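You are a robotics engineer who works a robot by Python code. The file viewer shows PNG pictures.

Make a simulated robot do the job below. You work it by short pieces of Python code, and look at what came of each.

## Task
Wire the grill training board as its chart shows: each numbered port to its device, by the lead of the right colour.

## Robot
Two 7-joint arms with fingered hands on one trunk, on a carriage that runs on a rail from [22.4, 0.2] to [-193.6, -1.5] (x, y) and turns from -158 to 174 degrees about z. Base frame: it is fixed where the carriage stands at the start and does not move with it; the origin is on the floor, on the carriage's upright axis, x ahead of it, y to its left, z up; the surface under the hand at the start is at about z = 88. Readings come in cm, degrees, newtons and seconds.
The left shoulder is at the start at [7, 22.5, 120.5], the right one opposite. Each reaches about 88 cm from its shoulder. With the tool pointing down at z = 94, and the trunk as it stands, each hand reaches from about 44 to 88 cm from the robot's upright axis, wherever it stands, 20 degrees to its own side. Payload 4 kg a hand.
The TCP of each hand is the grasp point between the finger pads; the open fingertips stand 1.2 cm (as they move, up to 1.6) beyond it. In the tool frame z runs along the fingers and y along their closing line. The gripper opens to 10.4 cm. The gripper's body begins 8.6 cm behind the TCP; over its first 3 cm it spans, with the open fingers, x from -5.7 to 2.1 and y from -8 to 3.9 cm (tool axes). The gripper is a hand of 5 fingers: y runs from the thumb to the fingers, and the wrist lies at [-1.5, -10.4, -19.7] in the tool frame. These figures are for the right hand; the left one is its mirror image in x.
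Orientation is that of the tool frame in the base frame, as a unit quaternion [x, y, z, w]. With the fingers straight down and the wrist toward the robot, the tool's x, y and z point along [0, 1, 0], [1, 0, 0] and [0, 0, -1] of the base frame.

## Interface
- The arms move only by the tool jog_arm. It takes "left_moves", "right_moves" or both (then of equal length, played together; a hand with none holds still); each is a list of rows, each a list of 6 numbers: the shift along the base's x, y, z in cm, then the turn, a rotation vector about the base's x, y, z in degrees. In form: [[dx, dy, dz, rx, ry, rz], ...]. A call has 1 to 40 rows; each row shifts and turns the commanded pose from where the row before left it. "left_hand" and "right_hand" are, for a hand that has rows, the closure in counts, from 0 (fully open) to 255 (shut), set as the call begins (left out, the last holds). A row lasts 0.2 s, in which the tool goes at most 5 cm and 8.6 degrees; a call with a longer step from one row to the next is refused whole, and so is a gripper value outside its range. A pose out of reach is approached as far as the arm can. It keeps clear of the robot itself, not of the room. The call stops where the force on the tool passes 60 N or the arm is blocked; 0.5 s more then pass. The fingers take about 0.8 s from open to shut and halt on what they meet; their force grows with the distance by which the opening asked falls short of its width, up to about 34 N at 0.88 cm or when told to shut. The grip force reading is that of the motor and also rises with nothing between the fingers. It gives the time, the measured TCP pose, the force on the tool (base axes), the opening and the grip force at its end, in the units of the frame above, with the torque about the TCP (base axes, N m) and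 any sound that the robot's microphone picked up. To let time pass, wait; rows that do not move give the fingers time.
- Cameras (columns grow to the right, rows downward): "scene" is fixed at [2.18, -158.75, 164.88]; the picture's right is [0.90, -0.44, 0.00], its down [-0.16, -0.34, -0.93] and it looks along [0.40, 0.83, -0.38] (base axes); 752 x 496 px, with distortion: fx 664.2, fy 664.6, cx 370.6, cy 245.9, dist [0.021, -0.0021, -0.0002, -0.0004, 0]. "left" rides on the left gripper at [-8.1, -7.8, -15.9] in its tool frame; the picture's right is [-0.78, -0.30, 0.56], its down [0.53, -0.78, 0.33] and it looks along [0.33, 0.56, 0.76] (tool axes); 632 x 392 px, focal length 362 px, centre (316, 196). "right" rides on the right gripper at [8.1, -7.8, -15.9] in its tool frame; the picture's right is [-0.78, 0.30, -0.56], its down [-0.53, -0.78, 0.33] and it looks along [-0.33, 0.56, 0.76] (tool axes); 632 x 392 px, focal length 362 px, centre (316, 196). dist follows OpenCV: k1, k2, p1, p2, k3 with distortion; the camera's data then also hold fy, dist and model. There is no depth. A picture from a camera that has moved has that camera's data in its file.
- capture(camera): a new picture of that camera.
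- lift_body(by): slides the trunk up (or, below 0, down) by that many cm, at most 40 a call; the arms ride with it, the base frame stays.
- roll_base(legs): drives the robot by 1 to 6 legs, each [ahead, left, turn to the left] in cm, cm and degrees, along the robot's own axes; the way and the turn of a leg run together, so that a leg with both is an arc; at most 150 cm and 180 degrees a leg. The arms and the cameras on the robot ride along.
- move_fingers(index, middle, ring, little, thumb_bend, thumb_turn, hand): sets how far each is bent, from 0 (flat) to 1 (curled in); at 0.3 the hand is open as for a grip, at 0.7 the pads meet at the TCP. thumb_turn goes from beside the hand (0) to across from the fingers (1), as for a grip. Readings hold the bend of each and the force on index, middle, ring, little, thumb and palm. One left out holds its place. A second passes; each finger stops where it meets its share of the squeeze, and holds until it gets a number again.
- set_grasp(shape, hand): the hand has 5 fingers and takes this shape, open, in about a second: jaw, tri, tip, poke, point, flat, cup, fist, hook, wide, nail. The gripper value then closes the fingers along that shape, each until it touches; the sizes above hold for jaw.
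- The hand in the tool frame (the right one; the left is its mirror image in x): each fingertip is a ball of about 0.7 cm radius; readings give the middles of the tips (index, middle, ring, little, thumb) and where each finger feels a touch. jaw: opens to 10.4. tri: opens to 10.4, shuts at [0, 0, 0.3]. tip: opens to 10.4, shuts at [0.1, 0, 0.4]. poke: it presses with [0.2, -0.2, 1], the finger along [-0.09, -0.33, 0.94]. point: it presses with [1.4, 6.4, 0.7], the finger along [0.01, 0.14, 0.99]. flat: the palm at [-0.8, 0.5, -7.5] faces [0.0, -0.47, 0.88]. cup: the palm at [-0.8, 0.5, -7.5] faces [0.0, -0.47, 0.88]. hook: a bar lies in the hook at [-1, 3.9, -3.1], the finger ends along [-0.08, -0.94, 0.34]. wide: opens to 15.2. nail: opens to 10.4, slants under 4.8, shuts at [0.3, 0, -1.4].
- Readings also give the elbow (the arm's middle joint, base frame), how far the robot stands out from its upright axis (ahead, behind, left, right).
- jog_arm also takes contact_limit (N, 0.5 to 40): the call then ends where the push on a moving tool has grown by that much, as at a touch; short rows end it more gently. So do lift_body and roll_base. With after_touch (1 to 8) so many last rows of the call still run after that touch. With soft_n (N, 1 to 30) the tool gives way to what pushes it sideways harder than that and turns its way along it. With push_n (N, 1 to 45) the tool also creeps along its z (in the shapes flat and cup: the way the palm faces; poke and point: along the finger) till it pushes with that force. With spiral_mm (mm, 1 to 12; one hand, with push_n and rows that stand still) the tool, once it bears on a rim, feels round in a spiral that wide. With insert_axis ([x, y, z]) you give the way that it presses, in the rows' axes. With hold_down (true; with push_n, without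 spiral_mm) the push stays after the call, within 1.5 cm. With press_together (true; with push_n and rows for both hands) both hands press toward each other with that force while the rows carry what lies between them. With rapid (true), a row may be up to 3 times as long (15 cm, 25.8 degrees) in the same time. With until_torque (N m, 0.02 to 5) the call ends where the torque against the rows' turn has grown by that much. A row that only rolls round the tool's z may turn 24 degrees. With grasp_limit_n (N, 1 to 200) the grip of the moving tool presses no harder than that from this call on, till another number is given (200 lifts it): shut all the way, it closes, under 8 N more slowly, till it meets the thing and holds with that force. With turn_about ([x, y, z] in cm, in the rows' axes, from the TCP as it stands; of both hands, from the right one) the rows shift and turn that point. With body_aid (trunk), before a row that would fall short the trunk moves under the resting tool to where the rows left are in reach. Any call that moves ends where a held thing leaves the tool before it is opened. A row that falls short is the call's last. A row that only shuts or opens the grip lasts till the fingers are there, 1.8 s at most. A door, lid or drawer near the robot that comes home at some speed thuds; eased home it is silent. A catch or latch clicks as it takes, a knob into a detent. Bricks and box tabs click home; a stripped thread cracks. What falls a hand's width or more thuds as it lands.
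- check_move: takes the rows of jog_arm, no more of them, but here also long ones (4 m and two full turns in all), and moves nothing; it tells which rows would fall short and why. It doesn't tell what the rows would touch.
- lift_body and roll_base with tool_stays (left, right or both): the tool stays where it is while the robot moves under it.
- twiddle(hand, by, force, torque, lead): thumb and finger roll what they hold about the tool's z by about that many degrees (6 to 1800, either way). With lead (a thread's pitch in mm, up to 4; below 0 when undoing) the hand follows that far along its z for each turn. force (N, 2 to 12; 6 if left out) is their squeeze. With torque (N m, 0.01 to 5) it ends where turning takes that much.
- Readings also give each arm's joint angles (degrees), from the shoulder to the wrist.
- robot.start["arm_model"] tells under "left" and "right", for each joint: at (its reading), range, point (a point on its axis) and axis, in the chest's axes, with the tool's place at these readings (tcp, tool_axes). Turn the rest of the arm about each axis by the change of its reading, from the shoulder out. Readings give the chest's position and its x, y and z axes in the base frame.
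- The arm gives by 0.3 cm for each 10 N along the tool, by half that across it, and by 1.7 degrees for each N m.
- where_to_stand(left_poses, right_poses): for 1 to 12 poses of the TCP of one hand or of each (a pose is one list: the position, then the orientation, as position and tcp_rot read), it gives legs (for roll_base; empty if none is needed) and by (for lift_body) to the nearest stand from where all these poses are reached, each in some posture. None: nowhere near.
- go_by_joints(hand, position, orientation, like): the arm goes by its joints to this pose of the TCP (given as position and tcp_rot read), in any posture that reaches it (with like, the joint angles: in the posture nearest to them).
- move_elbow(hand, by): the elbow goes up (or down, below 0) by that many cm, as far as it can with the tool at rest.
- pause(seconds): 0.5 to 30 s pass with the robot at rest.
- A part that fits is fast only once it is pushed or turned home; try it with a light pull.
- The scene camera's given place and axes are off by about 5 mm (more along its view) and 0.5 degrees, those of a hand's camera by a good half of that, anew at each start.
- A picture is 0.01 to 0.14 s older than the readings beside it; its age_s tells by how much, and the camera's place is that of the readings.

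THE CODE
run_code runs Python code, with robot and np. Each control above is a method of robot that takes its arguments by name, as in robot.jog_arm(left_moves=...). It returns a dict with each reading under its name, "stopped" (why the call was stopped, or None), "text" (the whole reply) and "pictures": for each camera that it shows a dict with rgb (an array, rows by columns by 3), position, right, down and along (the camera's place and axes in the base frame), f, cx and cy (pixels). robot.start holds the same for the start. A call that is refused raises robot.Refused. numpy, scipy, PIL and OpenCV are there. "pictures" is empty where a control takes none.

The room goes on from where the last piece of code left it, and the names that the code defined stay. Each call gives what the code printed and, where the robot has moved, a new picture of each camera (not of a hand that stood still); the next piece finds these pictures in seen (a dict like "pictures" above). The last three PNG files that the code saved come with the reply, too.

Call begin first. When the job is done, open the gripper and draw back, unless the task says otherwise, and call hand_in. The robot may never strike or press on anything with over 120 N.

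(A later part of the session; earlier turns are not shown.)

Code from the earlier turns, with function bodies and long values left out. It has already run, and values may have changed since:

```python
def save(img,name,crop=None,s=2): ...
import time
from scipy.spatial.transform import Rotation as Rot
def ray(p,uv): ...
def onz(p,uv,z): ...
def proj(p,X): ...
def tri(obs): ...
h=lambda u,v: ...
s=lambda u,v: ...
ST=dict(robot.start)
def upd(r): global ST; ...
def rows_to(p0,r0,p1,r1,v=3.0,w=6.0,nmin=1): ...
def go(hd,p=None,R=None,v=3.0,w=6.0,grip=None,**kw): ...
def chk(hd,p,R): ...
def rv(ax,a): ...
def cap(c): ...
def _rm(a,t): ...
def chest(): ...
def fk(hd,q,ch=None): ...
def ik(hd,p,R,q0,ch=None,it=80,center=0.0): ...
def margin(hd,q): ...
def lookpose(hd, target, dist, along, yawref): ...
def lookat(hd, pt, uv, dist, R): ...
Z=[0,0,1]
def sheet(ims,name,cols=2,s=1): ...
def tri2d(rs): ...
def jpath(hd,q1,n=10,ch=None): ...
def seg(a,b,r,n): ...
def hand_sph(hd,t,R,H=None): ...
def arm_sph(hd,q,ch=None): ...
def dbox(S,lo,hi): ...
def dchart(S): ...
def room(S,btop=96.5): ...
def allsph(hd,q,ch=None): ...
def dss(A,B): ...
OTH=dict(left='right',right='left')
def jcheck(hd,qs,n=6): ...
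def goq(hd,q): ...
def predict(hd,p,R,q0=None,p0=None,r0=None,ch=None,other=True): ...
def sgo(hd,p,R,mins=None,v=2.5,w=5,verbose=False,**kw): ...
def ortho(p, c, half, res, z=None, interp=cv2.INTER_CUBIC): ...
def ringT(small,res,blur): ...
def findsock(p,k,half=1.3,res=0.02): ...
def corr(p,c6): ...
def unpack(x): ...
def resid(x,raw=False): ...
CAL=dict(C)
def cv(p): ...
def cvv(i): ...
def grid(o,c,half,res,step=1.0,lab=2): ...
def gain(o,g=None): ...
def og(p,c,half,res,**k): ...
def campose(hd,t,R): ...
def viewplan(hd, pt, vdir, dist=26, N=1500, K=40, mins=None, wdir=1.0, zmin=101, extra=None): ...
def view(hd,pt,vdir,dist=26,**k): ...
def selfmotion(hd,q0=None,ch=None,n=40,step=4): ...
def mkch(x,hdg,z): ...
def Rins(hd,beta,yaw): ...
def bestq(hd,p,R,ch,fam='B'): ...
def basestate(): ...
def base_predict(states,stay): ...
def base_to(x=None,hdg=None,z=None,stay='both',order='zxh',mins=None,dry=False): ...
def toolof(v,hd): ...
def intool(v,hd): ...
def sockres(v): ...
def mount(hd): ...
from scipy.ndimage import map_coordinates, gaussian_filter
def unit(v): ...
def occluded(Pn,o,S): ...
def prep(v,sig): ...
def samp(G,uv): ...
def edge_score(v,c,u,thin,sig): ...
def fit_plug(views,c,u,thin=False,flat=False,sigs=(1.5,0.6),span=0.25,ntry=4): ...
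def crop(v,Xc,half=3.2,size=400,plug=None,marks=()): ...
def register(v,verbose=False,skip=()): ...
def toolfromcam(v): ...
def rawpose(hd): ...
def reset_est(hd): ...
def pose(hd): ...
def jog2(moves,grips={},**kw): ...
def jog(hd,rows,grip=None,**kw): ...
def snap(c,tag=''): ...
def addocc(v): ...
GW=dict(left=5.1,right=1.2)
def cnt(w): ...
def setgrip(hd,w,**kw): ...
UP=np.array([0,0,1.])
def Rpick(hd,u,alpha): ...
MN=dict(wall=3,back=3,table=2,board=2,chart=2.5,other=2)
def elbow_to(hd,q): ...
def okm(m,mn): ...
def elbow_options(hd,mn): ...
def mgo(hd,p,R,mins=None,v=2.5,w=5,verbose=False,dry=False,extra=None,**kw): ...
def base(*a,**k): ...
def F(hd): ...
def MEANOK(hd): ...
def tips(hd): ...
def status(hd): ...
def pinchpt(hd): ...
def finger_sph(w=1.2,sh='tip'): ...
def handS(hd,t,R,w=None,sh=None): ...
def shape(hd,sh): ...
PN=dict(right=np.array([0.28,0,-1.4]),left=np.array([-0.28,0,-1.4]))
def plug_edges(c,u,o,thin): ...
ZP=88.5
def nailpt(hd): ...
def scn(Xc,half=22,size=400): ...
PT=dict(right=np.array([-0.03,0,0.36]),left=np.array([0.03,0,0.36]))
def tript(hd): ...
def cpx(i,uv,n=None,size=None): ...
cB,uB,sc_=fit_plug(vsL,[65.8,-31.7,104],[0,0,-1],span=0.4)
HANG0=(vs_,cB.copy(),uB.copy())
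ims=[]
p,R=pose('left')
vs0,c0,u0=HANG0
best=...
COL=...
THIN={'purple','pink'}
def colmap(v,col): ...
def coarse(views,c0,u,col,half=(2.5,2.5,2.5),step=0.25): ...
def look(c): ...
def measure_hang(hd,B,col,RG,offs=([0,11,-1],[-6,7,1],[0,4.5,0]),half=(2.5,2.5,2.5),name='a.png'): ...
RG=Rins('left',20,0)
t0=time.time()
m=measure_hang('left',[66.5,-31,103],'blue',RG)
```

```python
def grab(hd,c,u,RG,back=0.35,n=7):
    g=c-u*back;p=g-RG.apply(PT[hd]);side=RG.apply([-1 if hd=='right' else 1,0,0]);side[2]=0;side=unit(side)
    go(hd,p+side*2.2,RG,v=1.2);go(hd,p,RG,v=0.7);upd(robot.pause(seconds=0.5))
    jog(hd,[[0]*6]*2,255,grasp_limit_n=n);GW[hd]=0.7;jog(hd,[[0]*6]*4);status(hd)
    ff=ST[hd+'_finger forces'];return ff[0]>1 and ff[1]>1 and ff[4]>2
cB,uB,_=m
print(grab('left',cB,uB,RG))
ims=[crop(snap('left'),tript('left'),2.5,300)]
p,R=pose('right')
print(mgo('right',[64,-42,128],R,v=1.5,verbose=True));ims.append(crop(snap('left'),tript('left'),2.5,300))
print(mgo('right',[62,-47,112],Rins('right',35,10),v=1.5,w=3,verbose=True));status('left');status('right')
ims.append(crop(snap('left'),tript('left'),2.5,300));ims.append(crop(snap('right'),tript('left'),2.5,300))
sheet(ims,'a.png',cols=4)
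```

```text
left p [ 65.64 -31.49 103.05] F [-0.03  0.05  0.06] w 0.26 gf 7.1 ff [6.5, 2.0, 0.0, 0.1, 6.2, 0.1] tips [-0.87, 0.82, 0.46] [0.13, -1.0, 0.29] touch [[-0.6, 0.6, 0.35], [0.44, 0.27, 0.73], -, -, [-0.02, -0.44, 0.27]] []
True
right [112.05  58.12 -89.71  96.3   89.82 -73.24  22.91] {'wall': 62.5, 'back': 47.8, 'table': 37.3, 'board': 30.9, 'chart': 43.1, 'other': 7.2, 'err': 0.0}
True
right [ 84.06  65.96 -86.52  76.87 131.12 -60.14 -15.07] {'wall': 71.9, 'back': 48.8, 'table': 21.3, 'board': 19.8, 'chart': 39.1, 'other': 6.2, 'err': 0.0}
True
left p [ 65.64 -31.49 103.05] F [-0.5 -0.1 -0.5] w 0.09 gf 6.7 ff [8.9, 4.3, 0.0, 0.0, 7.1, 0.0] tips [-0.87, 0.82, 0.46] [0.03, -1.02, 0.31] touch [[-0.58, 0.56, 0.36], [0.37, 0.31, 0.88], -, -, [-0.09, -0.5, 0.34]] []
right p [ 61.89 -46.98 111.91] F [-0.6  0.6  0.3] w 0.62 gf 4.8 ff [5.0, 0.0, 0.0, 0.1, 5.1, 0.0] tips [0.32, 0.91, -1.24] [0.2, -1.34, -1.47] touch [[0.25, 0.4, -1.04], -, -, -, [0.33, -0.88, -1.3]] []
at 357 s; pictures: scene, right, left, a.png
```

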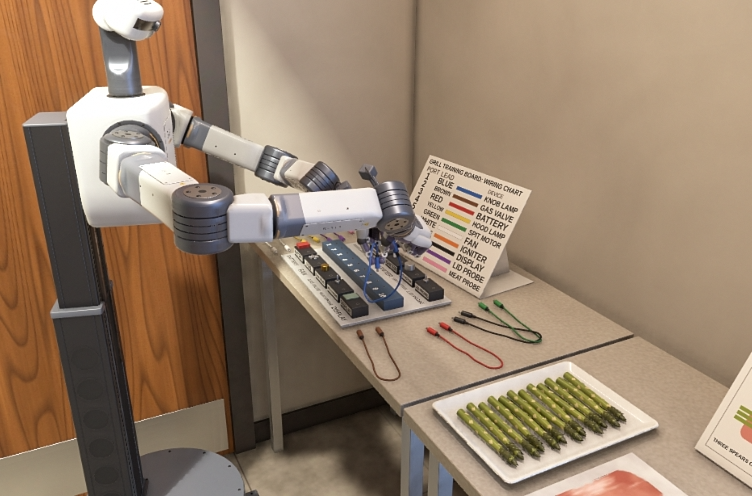

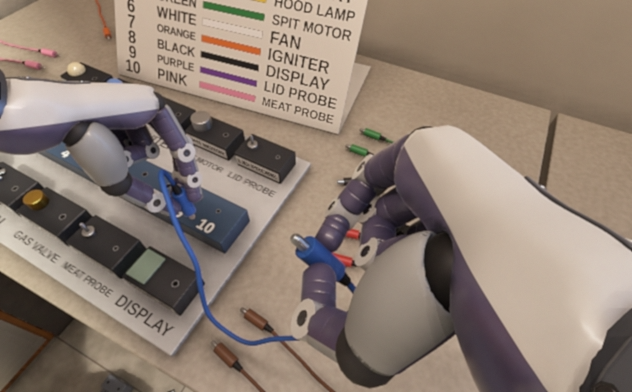

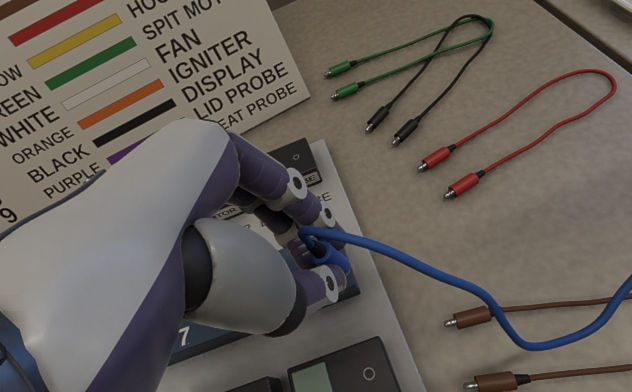

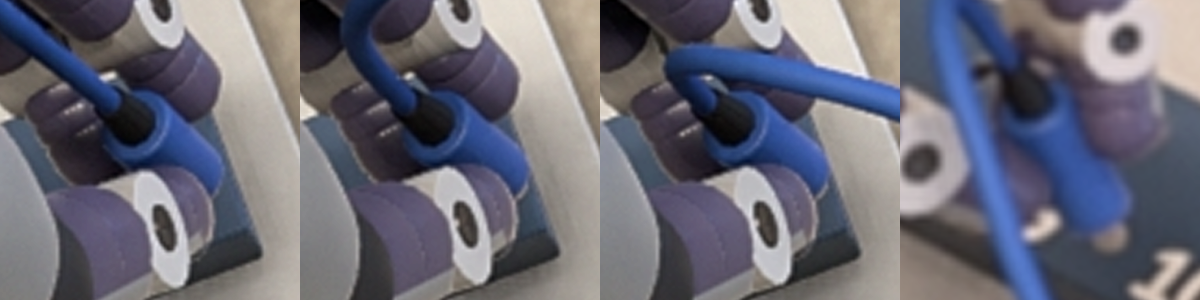

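```python
def tool_of_view(v,hd):
    return toolfromcam(v) if v['cam']==hd else v['est'][hd]
def to_tool(v,t,R):
    q={k:x for k,x in v.items()};Ri=R.inv();q['position']=Ri.apply(v['position']-t)
    for k in('right','down','along'):q[k]=Ri.apply(v[k])
    if 'occ' in v: q['occ']=np.c_[Ri.apply(v['occ'][:,:3]-t),v['occ'][:,3]]
    return q
def inhand(hd,col,c0=None,u0=None,name=None):
    vo=look(hd);vx=look(OTH[hd]);t,R=toolfromcam(vo)
    vs=[to_tool(v,t,R) for v in(vo,vx)]
    for v in vs: v['occ']=v['occ'].copy();v['occ'][:,3]*=0.85
    c0=np.array([0,0,0.7]) if c0 is None else c0;u0=[0,0,1] if u0 is None else u0
    c,u,s_=fit_plug(vs,c0,u0,col in THIN,sigs=(1.0,0.6),span=0.2,ntry=4)
    return c,u,s_,[crop(v,c,2.8,260,plug=(c,u,col in THIN)) for v in vs]
jog('left',[[0]*6]*3,255,grasp_limit_n=4);ims=[];ims2=[];c_=u_=None
for k in range(4):
    status('left');c_,u_,s_,im=inhand('left','blue',c_,u_);print('  ',ST['clock'],c_,u_,s_);ims.append(im[0]);ims2.append(im[1])
    upd(robot.pause(seconds=8))
sheet(ims+ims2,'a.png',cols=4)
```

```text
left p [ 65.64 -31.49 103.05] F [-0.28 -0.12  0.  ] w 0.16 gf 4.2 ff [6.4, 2.0, 0.0, 0.0, 4.9, 0.0] tips [-0.87, 0.82, 0.46] [-0.04, -1.09, 0.3] touch [[-0.7, 0.55, 0.43], [0.48, 0.42, 0.82], -, -, [-0.12, -0.5, 0.42]] []
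   358.0 [-0.15  0.07  0.67] [ 0.11 -0.07  0.99] 72.18371853026073
left p [ 65.64 -31.49 103.05] F [ 0.03  0.01 -0.15] w 0.23 gf 3.7 ff [4.8, 1.5, 0.1, 0.1, 4.5, 0.0] tips [-0.87, 0.82, 0.46] [-0.04, -1.09, 0.3] touch [[-0.59, 0.51, 0.39], [0.45, 0.42, 0.66], -, -, [-0.12, -0.62, 0.42]] []
   366.0 [-0.08  0.05  0.79] [ 0.13 -0.09  0.99] 66.61325553712673
left p [ 65.64 -31.49 103.05] F [ 0.03 -0.03 -0.05] w 0.23 gf 3.3 ff [4.7, 1.4, 0.0, 0.1, 4.6, 0.1] tips [-0.87, 0.82, 0.46] [-0.04, -1.09, 0.3] touch [[-0.55, 0.48, 0.44], [0.37, 0.39, 0.72], -, -, [-0.18, -0.59, 0.35]] []
   374.0 [0.03 0.18 0.85] [ 0.17 -0.07  0.98] 61.65997927208383
left p [ 65.64 -31.49 103.05] F [ 0.08  0.01 -0.04] w 0.23 gf 4.1 ff [4.8, 1.3, 0.1, 0.0, 4.6, 0.0] tips [-0.87, 0.82, 0.46] [-0.04, -1.09, 0.3] touch [[-0.61, 0.51, 0.34], [0.43, 0.33, 0.71], -, -, [-0.06, -0.63, 0.37]] []
   382.0 [0.03 0.17 0.83] [ 0.16 -0.07  0.98] 67.23587985525826
at 390 s; pictures: scene, a.png
```

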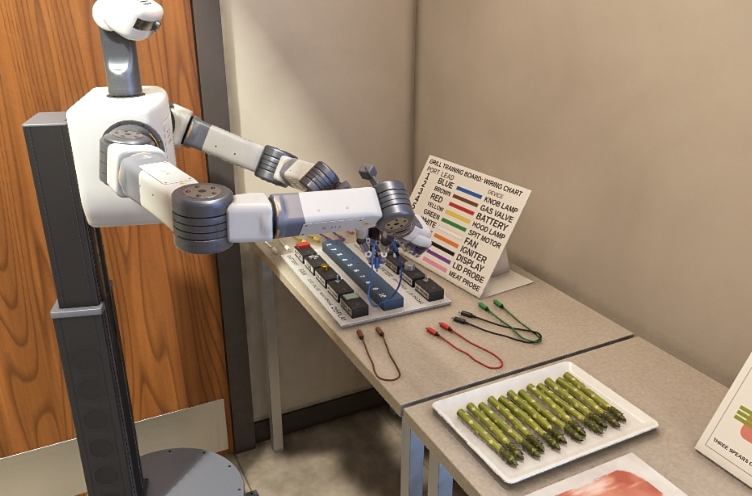

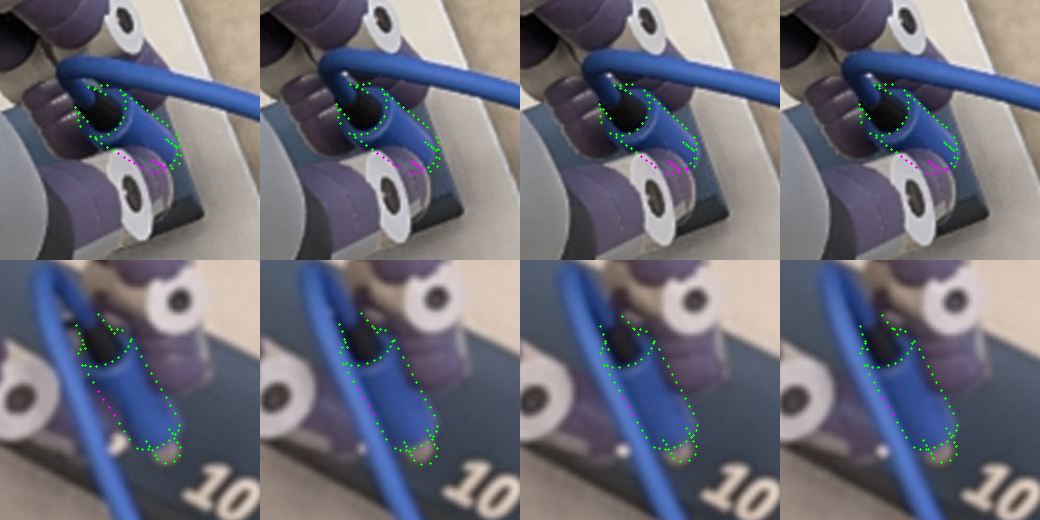

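```python
def lay(hd,spot,u):
    R=Rpick(hd,u,0);p=np.array([spot[0],spot[1],ZP+0.55])-R.apply(PN[hd])
    if not mgo(hd,p+[0,0,7],R,v=1.5,w=4):return False
    go(hd,p+[0,0,0.8],R,v=1.2);r=jog(hd,[[0,0,-0.2,0,0,0]]*4,contact_limit=3)
    setgrip(hd,2.6);jog(hd,[[0]*6]*2);jog(hd,[[0,0,0.8,0,0,0]]*4+[[0,0,1.5,0,0,0]]*3);status(hd);return True
print(lay('right',[67.5,-46],[0,1,0]));status('left')
```

```text
right p [ 67.42 -46.29  95.37] F [-0.8  0.4 -0.6] w 2.81 gf 0.0 ff [0.0, 0.0, 0.1, 0.0, 0.0, 0.0] tips [0.22, 2.07, -1.43] [0.18, -2.2, -1.54] touch None []
True
left p [ 65.64 -31.49 103.05] F [ 0.1 -0.4  0.5] w 0.23 gf 4.0 ff [4.7, 1.4, 0.1, 0.0, 4.5, 0.0] tips [-0.87, 0.82, 0.46] [-0.04, -1.09, 0.3] touch [[-0.68, 0.48, 0.32], [0.36, 0.35, 0.69], -, -, [-0.03, -0.6, 0.41]] []
at 400 s; pictures: scene, right
```

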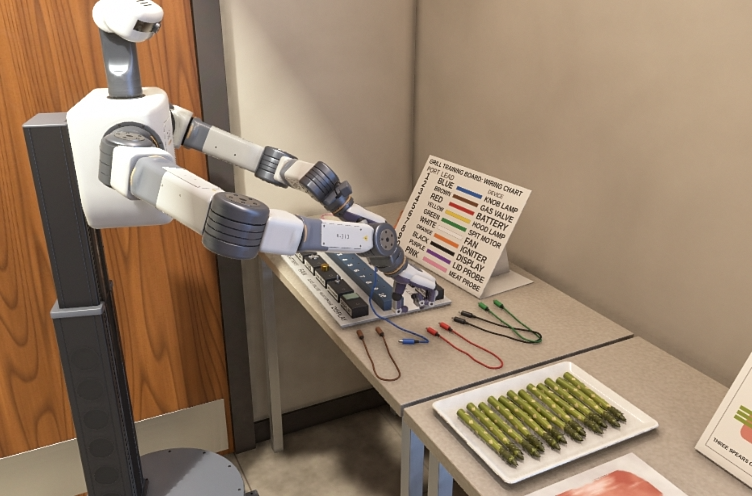

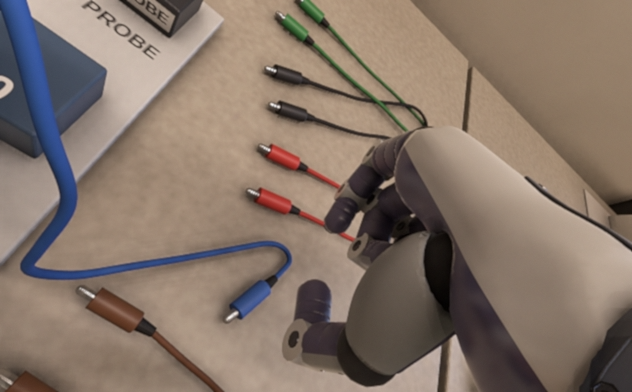

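```python
print(mgo('right',[64,-52,108],Rins('right',20,0),verbose=True));shape('right','tri');setgrip('right',3.6,grasp_limit_n=4)
RU=Rins('left',15,-5)
for p in ([66,-33,116],[66,-33,126],[66,-31,134],[68,-22,143]):
    ok=mgo('left',p,RU,v=1.3,verbose=True,mins=dict(board=0))
    if not ok:break
status('left');upd(robot.pause(seconds=3))
```

```text
right [ 83.19  66.64 -87.79  79.19 111.2  -49.77  -5.11] {'wall': 71.7, 'back': 46.1, 'table': 7.8, 'board': 14.3, 'chart': 30.0, 'other': 3.8, 'err': 0.0}
True
left [ 78.51 -11.62 -68.27  73.48  31.92 -99.11  94.86] {'wall': 21.8, 'back': 46.9, 'table': 15.5, 'board': 7.2, 'chart': 30.9, 'other': 8.7, 'err': 0.0}
left [101.24 -10.46 -77.28  67.6   57.22 -95.26  98.43] {'wall': 22.7, 'back': 46.9, 'table': 28.6, 'board': 20.4, 'chart': 36.6, 'other': 11.1, 'err': 0.0}
left [114.15  -8.31 -81.39  63.94  71.36 -93.49  95.53] {'wall': 22.3, 'back': 46.9, 'table': 38.0, 'board': 29.7, 'chart': 40.8, 'other': 14.9, 'err': 0.0}
left [122.74   3.86 -79.65  68.14  79.67 -97.23  87.96] {'wall': 20.1, 'back': 44.9, 'table': 44.5, 'board': 37.3, 'chart': 43.8, 'other': 20.2, 'err': 0.0}
left p [ 67.95 -22.02 142.97] F [-0.3  0.5 -0.9] w 0.2 gf 4.2 ff [3.9, 1.2, 0.1, 0.0, 4.2, 0.0] tips [-0.99, 0.96, 0.52] [-0.04, -1.09, 0.3] touch [[-0.59, 0.49, 0.38], [0.36, 0.44, 0.7], -, -, [-0.12, -0.53, 0.38]] []
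at 417 s; pictures: scene, right, left
```

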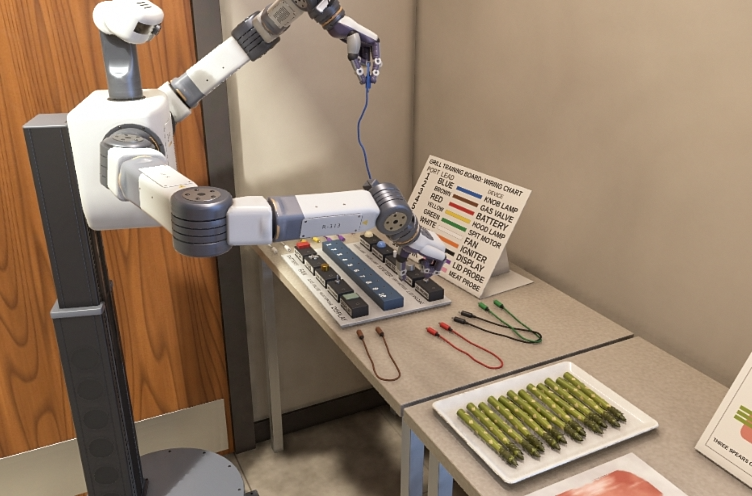

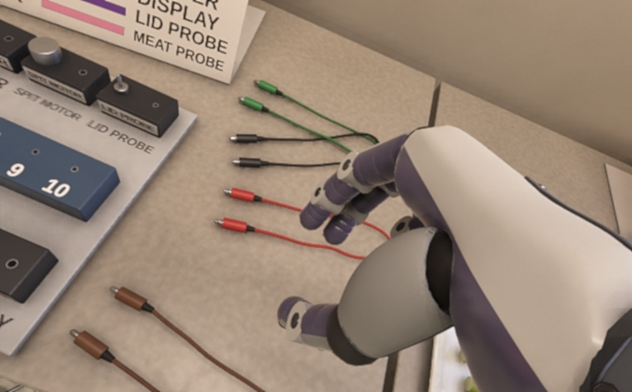

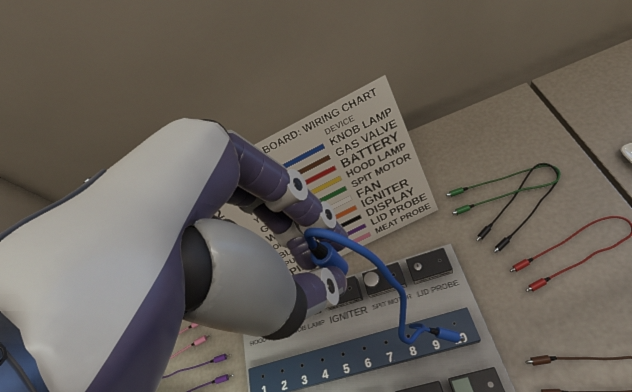

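```python
def measure_hang(hd,B,col,RG,offs=([0,11,-1],[-6,7,1],[0,4.5,0]),half=(3,3,4),name='a.png'):
    sg=1 if hd=='left' else -1;vs=[];B=np.array(B,float)
    yawR=rv(Z,np.degrees(np.arctan2(*RG.apply([0,1,0])[[1,0]])))
    for k,off in enumerate(offs):
        off=yawR.apply([off[0],off[1]*sg,off[2]])
        if not mgo(hd,B-RG.apply(PT[hd])+off,RG,mins=dict(board=0),v=2):return None
        upd(robot.pause(seconds=0.5));vs.append(look(hd))
        if k==0:
            vsn=look('scene');vu=look(OTH[hd]);B,s_=coarse(vs+[vsn,vu],B,[0,0,-1],col,half,0.3)
    vsn=look('scene');B2,s2=coarse(vs,B,[0,0,-1],col,(1.5,1.5,2),0.15)
    c,u,sc_=fit_plug(vs,B2,[0,0,-1],col in THIN,sigs=(1.2,0.6),span=0.2,ntry=3)
    per=[round(edge_score(v,c,u,col in THIN,0.6)) for v in vs]
    print('hang',col,B,round(s_,2),B2,round(s2,2),'->',c,u,per,'from upper',c-pose(OTH[hd])[0])
    sheet([crop(v,c,3,240,plug=(c,u,col in THIN)) for v in vs+[vsn]],name,cols=4)
    return c,u,per
v=snap('left');B=onz(v,(450,335),109.5);print(B)
RG=Rins('right',20,0)
m=measure_hang('right',B,'blue',RG)
if m and min(m[2])>100: print(grab('right',m[0],m[1],RG,n=4))
```

```text
[ 66.99 -27.43 109.5 ]
hang blue [ 66.99 -26.23 112.7 ] 1.02 [ 66.39 -27.28 114.15] 1.78 -> [ 66.77 -26.73 113.57] [-0.35 -0.71 -0.61] [90, 99, 144] from upper [ -1.18  -4.71 -29.4 ]
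at 423 s; pictures: scene, right, a.png
```

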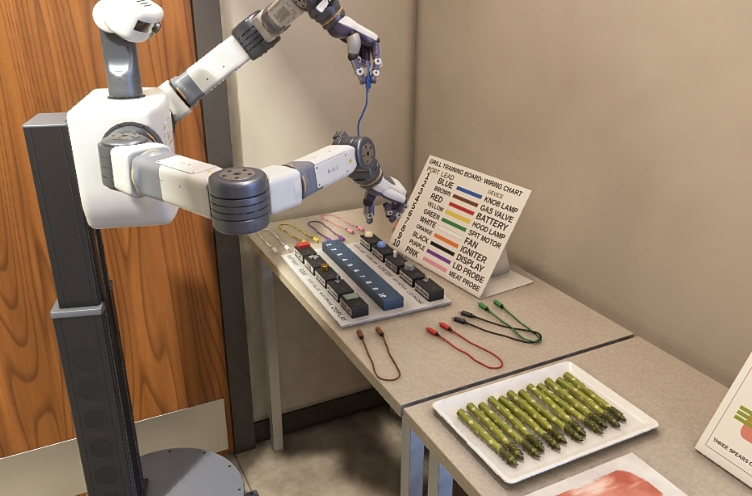

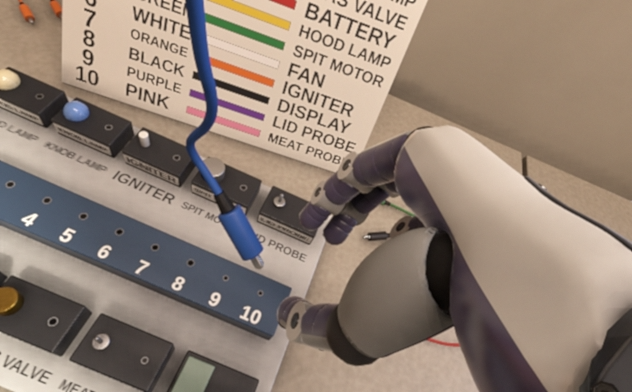

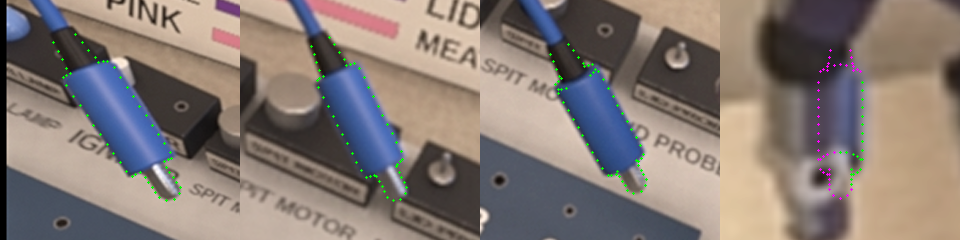

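```python
UH=[np.array([0,0,-1.])]+[np.array([np.sin(t)*np.cos(a),np.sin(t)*np.sin(a),-np.cos(t)]) for t,n in((np.radians(25),6),(np.radians(50),10),(np.radians(72),12)) for a in np.arange(n)*2*np.pi/n]
def measure_hang(hd,B,col,RG,offs=([0,11,-1],[-6,7,1],[0,5,0]),half=(3,3,4),name='a.png',u0=None):
    sg=1 if hd=='left' else -1;vs=[];B=np.array(B,float);th=col in THIN
    yawR=rv(Z,np.degrees(np.arctan2(*RG.apply([0,1,0])[[1,0]])))
    for k,off in enumerate(offs):
        off=yawR.apply([off[0],off[1]*sg,off[2]])
        if not mgo(hd,B-RG.apply(PT[hd])+off,RG,mins=dict(board=0),v=2):return None
        upd(robot.pause(seconds=0.5));vs.append(look(hd))
        if k==0 and half is not None:
            B,s_=coarse(vs+[look('scene'),look(OTH[hd])],B,[0,0,-1] if u0 is None else u0,col,half,0.3)
    vsn=look('scene');B2,s2=coarse(vs,B,[0,0,-1] if u0 is None else u0,col,(2,2,2.5),0.2)
    L=[coarse(vs,B2,u,col,(0.9,0.9,1.2),0.15)+(u,) for u in UH];B2,s2,u2=max(L,key=lambda a:a[1])
    c,u,sc_=fit_plug(vs,B2,u2,th,sigs=(1.2,0.6),span=0.2,ntry=3)
    per=[round(edge_score(v,c,u,th,0.6)) for v in vs]
    print('hang',col,'coarse',round(s2,2),'->',c,u,per,'from upper',c-pose(OTH[hd])[0])
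    sheet([crop(v,c,3,240,plug=(c,u,th)) for v in vs+[vsn]],name,cols=4)
    return c,u,per
def grabR(hd,c,u,verbose=True):
    sg=1 if hd=='right' else -1;Rn=Rins(hd,20,0);cands=[]
    cord=np.array(seg(c-u*2.3,c-u*4.2,0.2,3)+seg(c-u*4.6+UP,c-u*5+UP*14,0.2,10))
    for phi in (18,24,30):
        a=np.array([-sg*np.sin(np.radians(phi)),0,np.cos(np.radians(phi))]);a0=Rn.apply(a);ax=np.cross(a0,u)
        Rb=(rv(ax,np.degrees(np.arctan2(np.linalg.norm(ax),a0@u))) if np.linalg.norm(ax)>1e-6 else Rot.identity())*Rn
        for psi in range(-80,81,10):
            R=rv(u,psi)*Rb;p=c-u*0.35-R.apply(PT[hd]);d=dss(handS(hd,p,R,3.6,'tri'),cord)
            cands.append((np.degrees((R*Rn.inv()).magnitude())+(phi-18)*1.2+40*max(0,0.4-d),phi,psi,d,p,R))
    cands.sort(key=lambda a:a[0]);mn=dict(MN,board=0)
    for cost,phi,psi,d,p,R in cands[:14]:
        q,m=predict(hd,p,R)
        if okm(m,mn) and margin(hd,q)>5 and chk(hd,p,R).startswith('every'):
            if verbose:print('grabR phi',phi,'psi',psi,'cord gap',round(d,1),'turn',round(np.degrees((R*Rn.inv()).magnitude())))
            return R
    print('no grab orientation; best anyway',cands[0][:4]);return cands[0][5]
upd(robot.pause(seconds=15))
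m=measure_hang('right',m[0],'blue',RG,half=None,u0=m[1])
RG2=grabR('right',m[0],m[1]);print(RG2.as_matrix())
```

```text
hang blue coarse 2.39 -> [ 66.75 -26.69 113.55] [-0.34 -0.71 -0.62] [115, 120, 152] from upper [ -1.2   -4.67 -29.42]
grabR phi 30 psi -50 cord gap 0.4 turn 65
[[-0.51  0.51 -0.69]
 [ 0.85  0.41 -0.33]
 [ 0.12 -0.75 -0.65]]
at 444 s; pictures: scene, right, a.png
```

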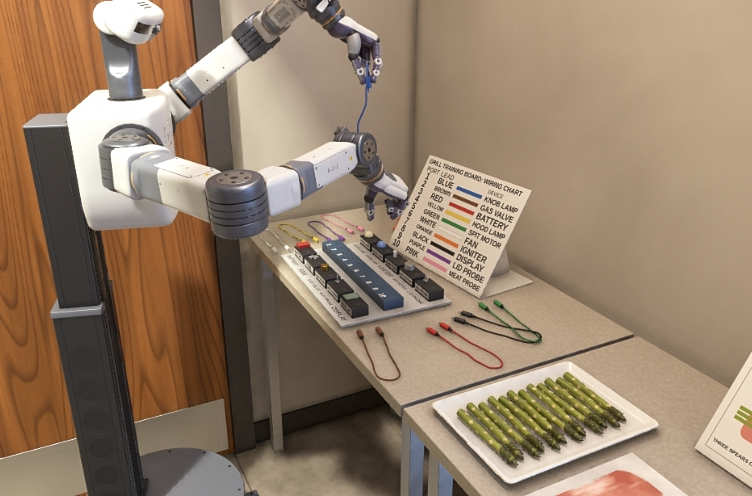

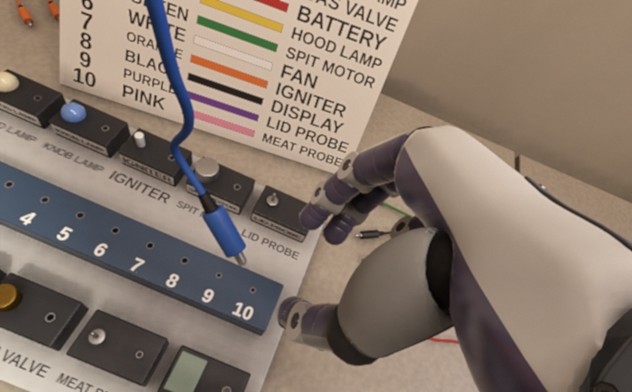

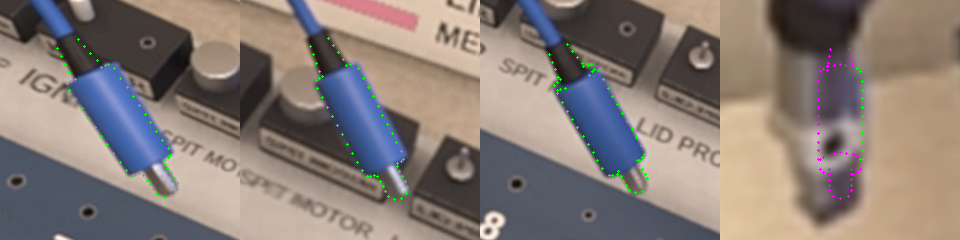

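```python
def approach(hd,c,u,R,col,back=0.35,far=11):
    sg=1 if hd=='right' else -1;p=c-u*back-R.apply(PT[hd]);side=unit(R.apply([-sg,0,0])*[1,1,0.3])
    p0,R0_=pose(hd);th=col in THIN
    if np.degrees((R*R0_.inv()).magnitude())>20:
        s0=unit(R0_.apply([-sg,0,0])*[1,1,0])
        if not(mgo(hd,p0+s0*6,R0_,mins=dict(board=0),v=2) and mgo(hd,p+side*far,R,mins=dict(board=0),v=2,w=5)):return None
    vs=[]
    for d in (4.5,2.2,0):
        if not mgo(hd,p+side*d,R,mins=dict(board=0,other=1),v=1.2 if d else 0.7):return None
        upd(robot.pause(seconds=0.5));vs.append(addocc(snap(hd)))
    sc=[round(edge_score(v,c,u,th,0.6)) for v in vs];print('approach scores',sc)
    return vs,[crop(v,c,3,240,plug=(c,u,th)) for v in vs]
cA,uA,_=m
a=approach('right',cA,uA,RG2,'blue')
if a: sheet(a[1],'a.png',cols=3)
status('right')
```

```text
NOT MOVED right [ 72.79 -35.71 113.61] right hand would fall short: row 9 (row 9: the arm is stretched; short by 0.7 cm and 7.0 degrees; no clear posture reaches the last pose from here; it does with the tool turned by [15.0, -26.0, -4.0]  {'wall': 64.7, 'back': 32.4, 'table': 22.8, 'board': 15.1, 'chart': 23.8, 'other': 7.7, 'err': 1.4}
right p [ 66.76 -37.79 113.98] F [ 0.  -0.3  0.2] w 3.48 gf 0.0 ff [0.0, 0.0, 0.0, 0.0, 0.0, 0.1] tips [0.9, 2.47, 0.53] [0.01, -2.64, 0.28] touch None []
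at 446 s; pictures: scene, right
```

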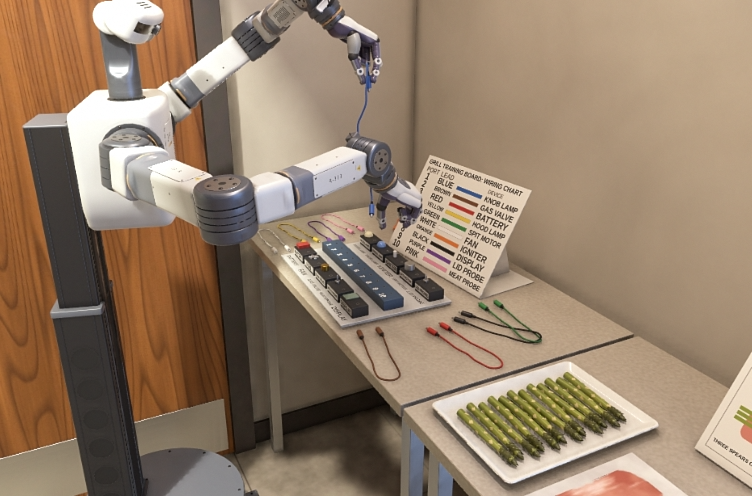

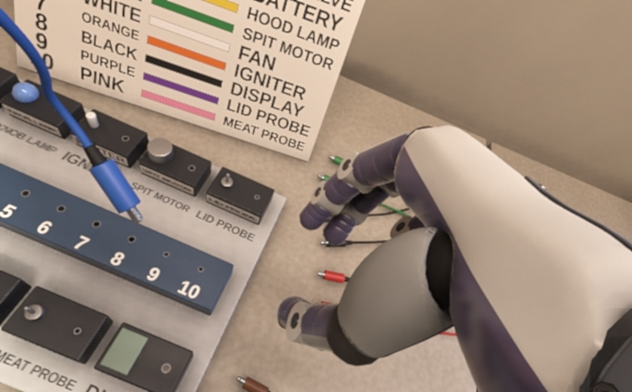

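```python
p,R=pose('left')
for yw in (30,45,60,75):
    for pp in ([64,-20,140],[64,-12,138]):
        print(yw,pp,end=' ');mgo('left',pp,rv(Z,yw)*R,dry=True)
```

```text
30 [64, -20, 140] left [ 128.65   -0.95  -88.9    72.31   87.18 -110.42  121.28] {'wall': 20.5, 'back': 46.2, 'table': 44.5, 'board': 39.2, 'chart': 46.5, 'other': 13.0, 'err': 0.0}
30 [64, -12, 138] left [ 137.36   12.73 -100.23   91.3    97.36 -101.1   125.66] {'wall': 18.1, 'back': 46.2, 'table': 46.9, 'board': 39.0, 'chart': 46.2, 'other': 15.2, 'err': 0.0}
45 [64, -20, 140] left [ 135.76   -7.66 -101.59   63.4   100.07 -110.65  129.96] {'wall': 20.2, 'back': 45.9, 'table': 45.7, 'board': 40.5, 'chart': 46.3, 'other': 13.0, 'err': 0.0}
45 [64, -12, 138] left [ 135.2     7.59  -99.31   84.77   98.76 -110.84  136.99] {'wall': 19.1, 'back': 45.9, 'table': 45.6, 'board': 39.0, 'chart': 46.1, 'other': 14.9, 'err': 0.0}
60 [64, -20, 140] left [ 142.23  -17.19 -119.36   52.02  118.36 -110.69  134.21] {'wall': 20.6, 'back': 45.7, 'table': 44.6, 'board': 39.3, 'chart': 46.2, 'other': 13.0, 'err': 0.0}
60 [64, -12, 138] left [ 141.47    0.36 -111.04   76.86  111.15 -110.49  144.9 ] {'wall': 19.9, 'back': 45.7, 'table': 45.7, 'board': 39.0, 'chart': 46.1, 'other': 14.8, 'err': 0.0}
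75 [64, -20, 140] left [ 144.    -18.81 -125.94   50.97  127.76 -111.27  144.64] {'wall': 20.3, 'back': 45.6, 'table': 45.7, 'board': 40.5, 'chart': 46.2, 'other': 13.2, 'err': 2.0}
NOT MOVED left [ 64. -20. 140.] every {'wall': 20.3, 'back': 45.6, 'table': 45.7, 'board': 40.5, 'chart': 46.2, 'other': 13.2, 'err': 2.0}
75 [64, -12, 138] left [ 146.38   -8.4  -124.82   67.83  126.   -110.64  149.6 ] {'wall': 20.0, 'back': 45.6, 'table': 45.7, 'board': 39.0, 'chart': 46.1, 'other': 14.7, 'err': 0.0}
at 446 s; pictures: none, as the robot has not moved
```

```python
p,R=pose('left');off=cA-p
print(base(None,None,135))
print(mgo('left',[64,-13,138],rv(Z,55)*R,v=1.5,w=3,verbose=True));status('left');upd(robot.pause(seconds=5))
B=pose('left')[0]+rv(Z,55).apply(off);u0=rv(Z,55).apply(uA)
m=measure_hang('right',B,'blue',RG,u0=u0,offs=([0,11,-1],[-6,8,1],[0,6,0]))
cA,uA,_=m;RG2=grabR('right',cA,uA);print(RG2.as_matrix())
```

```text
True
elbow first [129.02   6.49 -96.27  76.    90.86 -84.4   94.54]
left [ 131.18    3.39 -102.43   84.25  100.79 -111.92  149.88] {'wall': 19.5, 'back': 45.8, 'table': 47.3, 'board': 39.0, 'chart': 46.2, 'other': 14.8, 'err': 0.0}
True
left p [ 64.03 -12.89 137.83] F [ 0.7 -0.3  0.4] w 0.16 gf 4.3 ff [4.7, 1.2, 0.0, 0.0, 5.0, 0.0] tips [-0.98, 0.87, 0.49] [-0.04, -1.09, 0.3] touch [[-0.64, 0.49, 0.38], [0.4, 0.37, 0.71], -, -, [-0.07, -0.51, 0.46]] []
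hang blue coarse 2.31 -> [ 66.58 -16.84 108.37] [ 0.32 -0.74 -0.58] [126, 139, 147] from upper [  2.55  -3.96 -29.47]
grabR phi 30 psi 50 cord gap 0.3 turn 66
[[ 0.53  0.51  0.68]
 [ 0.85 -0.38 -0.37]
 [ 0.07  0.77 -0.63]]
at 464 s; pictures: scene, right, left, a.png
```

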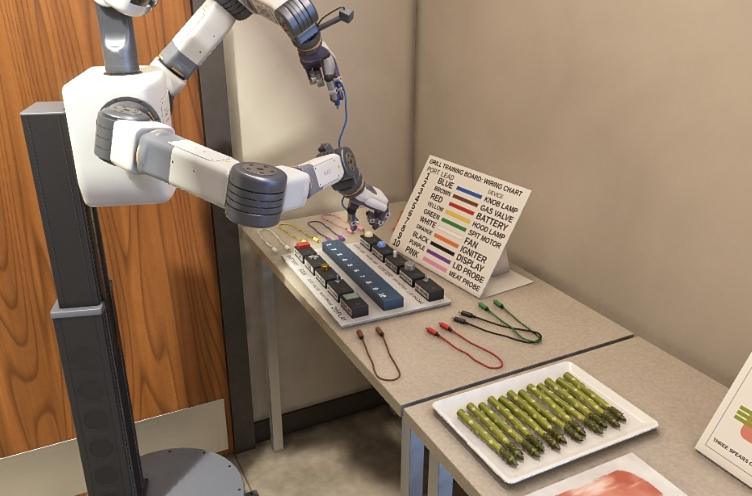

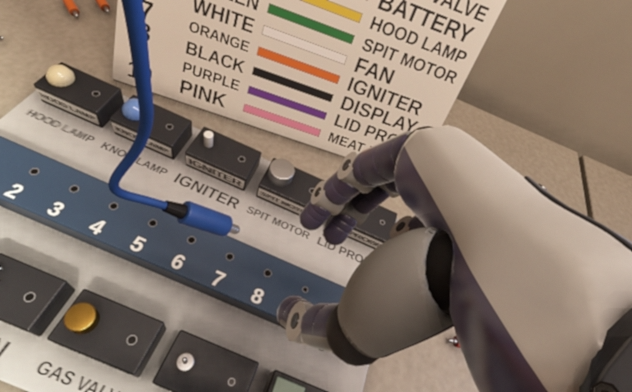

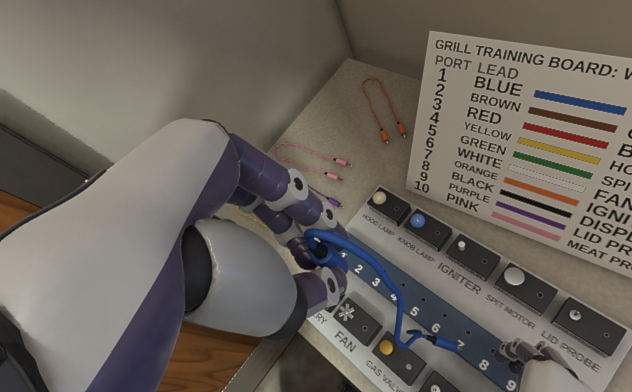

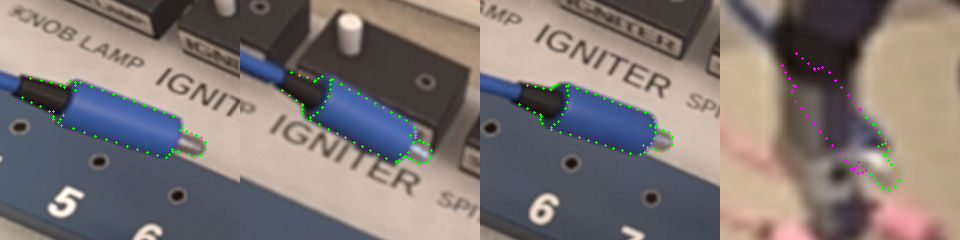

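```python
a=approach('right',cA,uA,RG2,'blue',far=9)
if a: sheet(a[1],'a.png',cols=3)
status('right');print(ST['right_joint angles'])
```

```text
approach scores [120, 59, -40]
right p [ 66.26 -16.41 108.81] F [-0.25 -0.32  0.12] w 3.48 gf 0.1 ff [0.0, 0.0, 0.0, 0.1, 0.0, 0.0] tips [0.9, 2.47, 0.53] [0.01, -2.64, 0.28] touch None []
[39.7, 14.7, -79.6, 107.1, -47.1, -100.7, 85.9]
at 474 s; pictures: scene, right, a.png
```

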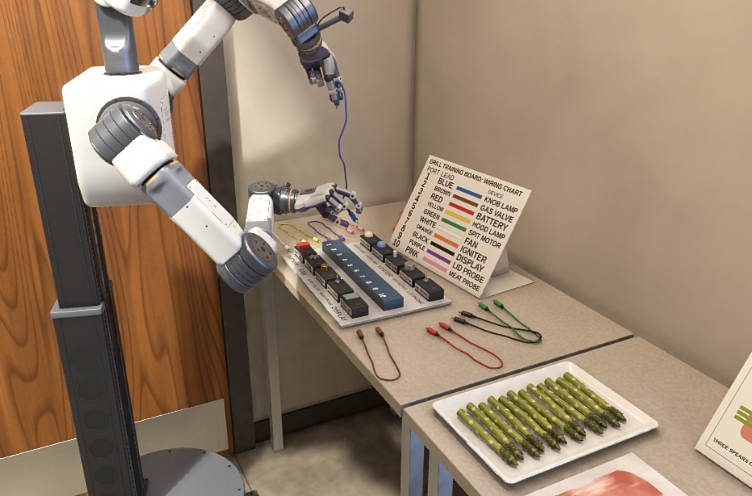

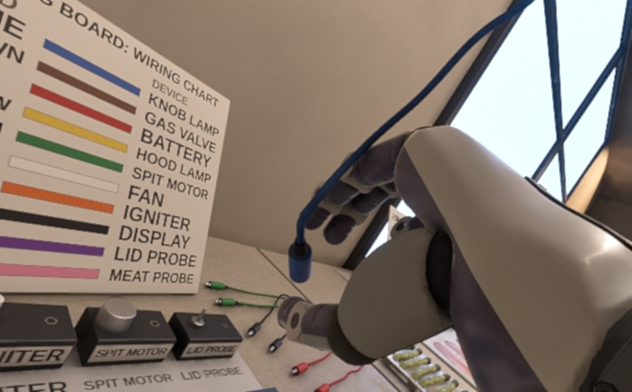

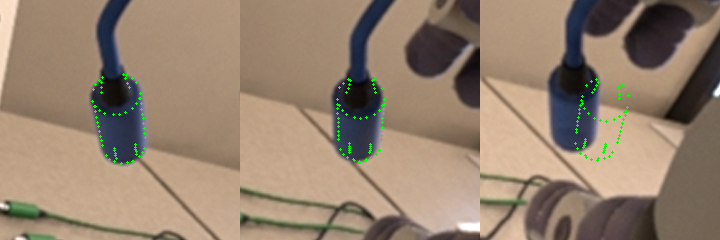

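```python
def grabR(hd,c,u,verbose=True,need=0.35):
    sg=1 if hd=='right' else -1;Rn=Rins(hd,20,0);cands=[]
    cord=np.array(seg(c-u*2.3,c-u*2.9,0.2,2)+seg(c-u*3.1+UP*0.7,c-u*3.3+UP*13,0.2,16))
    for phi in (18,24,30,36):
        a=np.array([-sg*np.sin(np.radians(phi)),0,np.cos(np.radians(phi))]);a0=Rn.apply(a);ax=np.cross(a0,u)
        Rb=(rv(ax,np.degrees(np.arctan2(np.linalg.norm(ax),a0@u))) if np.linalg.norm(ax)>1e-6 else Rot.identity())*Rn
        for psi in range(-100,101,10):
            R=rv(u,psi)*Rb;p=c-u*0.35-R.apply(PT[hd]);d=dss(handS(hd,p,R,3.6,'tri'),cord)
            cands.append((np.degrees((R*Rn.inv()).magnitude())+(phi-18)*1.2+100*max(0,need-d),phi,psi,d,p,R))
    cands.sort(key=lambda a:a[0]);mn=dict(MN,board=0)
    for cost,phi,psi,d,p,R in cands[:14]:
        q,m=predict(hd,p,R)
        if okm(m,mn) and margin(hd,q)>4 and chk(hd,p,R).startswith('every'):
            if verbose:print('grabR phi',phi,'psi',psi,'cord gap',round(d,1),'turn',round(np.degrees((R*Rn.inv()).magnitude())),q)
            return R
    print('no grab orientation; best anyway',cands[0][:4]);return cands[0][5]
RG3=grabR('right',cA,uA);print(RG3.as_matrix())
```

```text
grabR phi 36 psi 60 cord gap 0.5 turn 71 [ 37.48  15.47 -80.26 105.38 -53.66 -99.36  97.31]
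[[ 0.51  0.38  0.77]
 [ 0.83 -0.46 -0.32]
 [ 0.23  0.8  -0.55]]
at 474 s; pictures: scene
```

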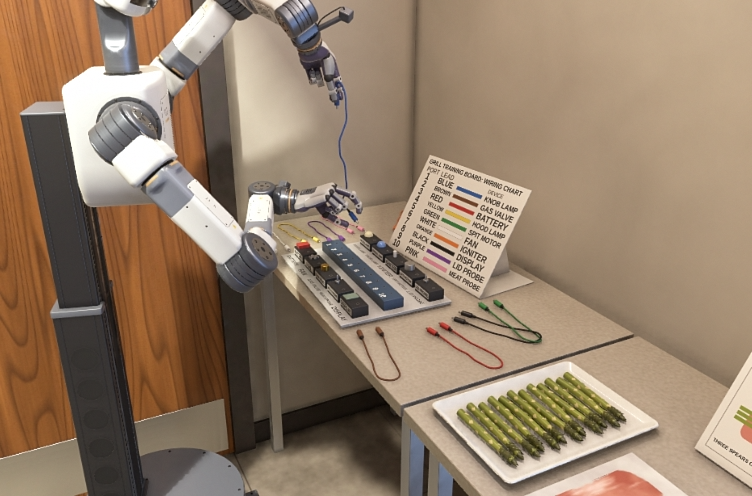

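```python
RG4=rv(uA,20)*RG3;p0,R0_=pose('right')
go('right',p0-R0_.apply([4.5,0,0]),R0_,v=1.2)
pg=cA-uA*0.35-RG4.apply(PT['right'])
print(mgo('right',pg-RG4.apply([5,0,0]),RG4,mins=dict(board=0),verbose=True));upd(robot.pause(seconds=3))
a=approach('right',cA,uA,RG4,'blue',far=9)
if a: sheet(a[1],'a.png',cols=3)
status('right');print(ST['right_joint angles'])
```

```text
right [  31.39   13.87  -80.3    97.15  -67.05 -108.53  115.24] {'wall': 44.0, 'back': 50.9, 'table': 13.5, 'board': 6.9, 'chart': 33.2, 'other': 20.4, 'err': 0.0}
True
approach scores [-47, -45, -15]
right p [ 66.21 -16.4  108.71] F [ 0.4   0.18 -0.19] w 3.48 gf 0.0 ff [0.0, 0.0, 0.1, 0.0, 0.1, 0.0] tips [0.9, 2.47, 0.53] [0.01, -2.64, 0.28] touch None []
[24.7, 4.2, -67.8, 92.4, -76.7, -98.0, 108.5]
at 484 s; pictures: scene, right, a.png
```

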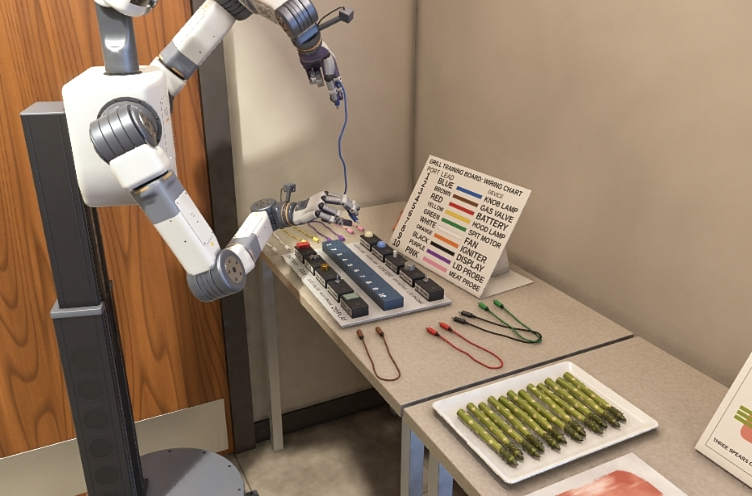

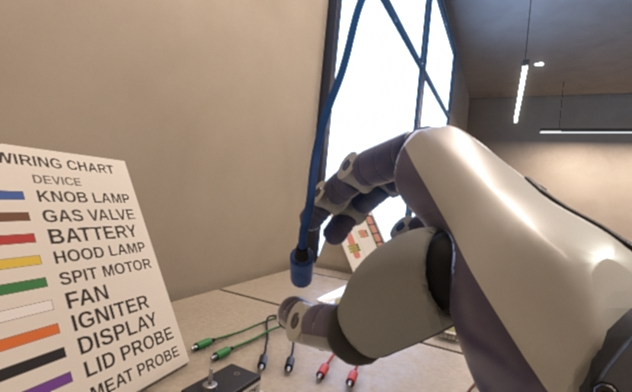

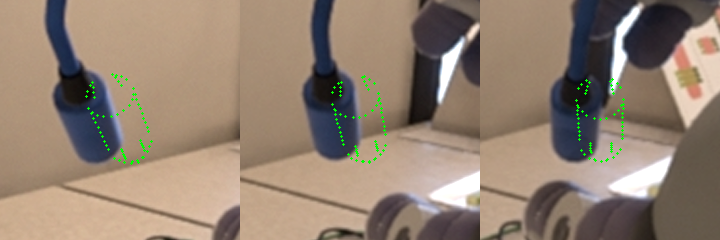

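```python
vs=a[0]+[look('left'),look('scene')]
B2,s2=coarse(vs,cA,uA,'blue',(1.2,1.2,1.2),0.1);c2,u2,s_=fit_plug(vs,B2,uA,sigs=(1.0,0.6),span=0.15);print(B2,c2,u2,[round(edge_score(v,c2,u2,False,0.6)) for v in vs])
t,R=pose('right');print('in tool',R.inv().apply(c2-t),R.inv().apply(u2))
sheet([crop(v,c2,3,240,plug=(c2,u2,False)) for v in vs],'a.png',cols=5)
```

```text
[ 66.68 -15.74 108.57] [ 66.8  -15.93 108.5 ] [ 0.37 -0.71 -0.6 ] [130, 139, 134, 52, 114]
in tool [ 0.56 -0.42  0.36] [-0.55 -0.03  0.84]
at 484 s; pictures: a.png
```

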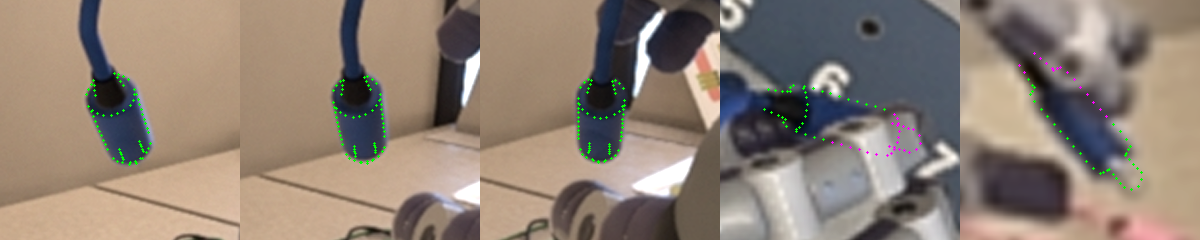

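```python
cA,uA=c2,u2
go('right',cA-uA*0.25-RG4.apply(PT['right']),RG4,v=0.5);upd(robot.pause(seconds=0.5))
v=addocc(snap('right'));s_=edge_score(v,cA,uA,False,0.6);print(s_);ims=[crop(v,cA,3,300,plug=(cA,uA,False))]
if s_>60:
    jog('right',[[0]*6]*2,255,grasp_limit_n=4);GW['right']=0.7;jog('right',[[0]*6]*4);status('right');ims.append(crop(snap('right'),cA,3,300))
    upd(robot.pause(seconds=5));status('right');ims.append(crop(snap('right'),cA,3,300))
sheet(ims,'a.png',cols=3)
```

```text
111.84098779499828
right p [ 66.43 -15.54 108.82] F [ 0.03 -0.18  0.03] w 0.4 gf 3.6 ff [1.8, 2.6, 0.0, 0.1, 4.1, 0.0] tips [0.98, 0.3, 0.5] [-0.03, -1.32, 0.24] touch [[0.35, 0.21, -0.18], [-0.71, 0.38, 0.48], -, -, [-0.11, -0.73, 0.21]] []
right p [ 66.43 -15.54 108.82] F [0.02 0.06 0.05] w 0.4 gf 4.5 ff [1.8, 2.7, 0.1, 0.0, 4.1, 0.1] tips [0.98, 0.3, 0.5] [-0.03, -1.32, 0.24] touch [[0.46, 0.23, -0.12], [-0.67, 0.38, 0.57], -, -, [-0.15, -0.75, 0.26]] []
at 493 s; pictures: scene, right, a.png
```

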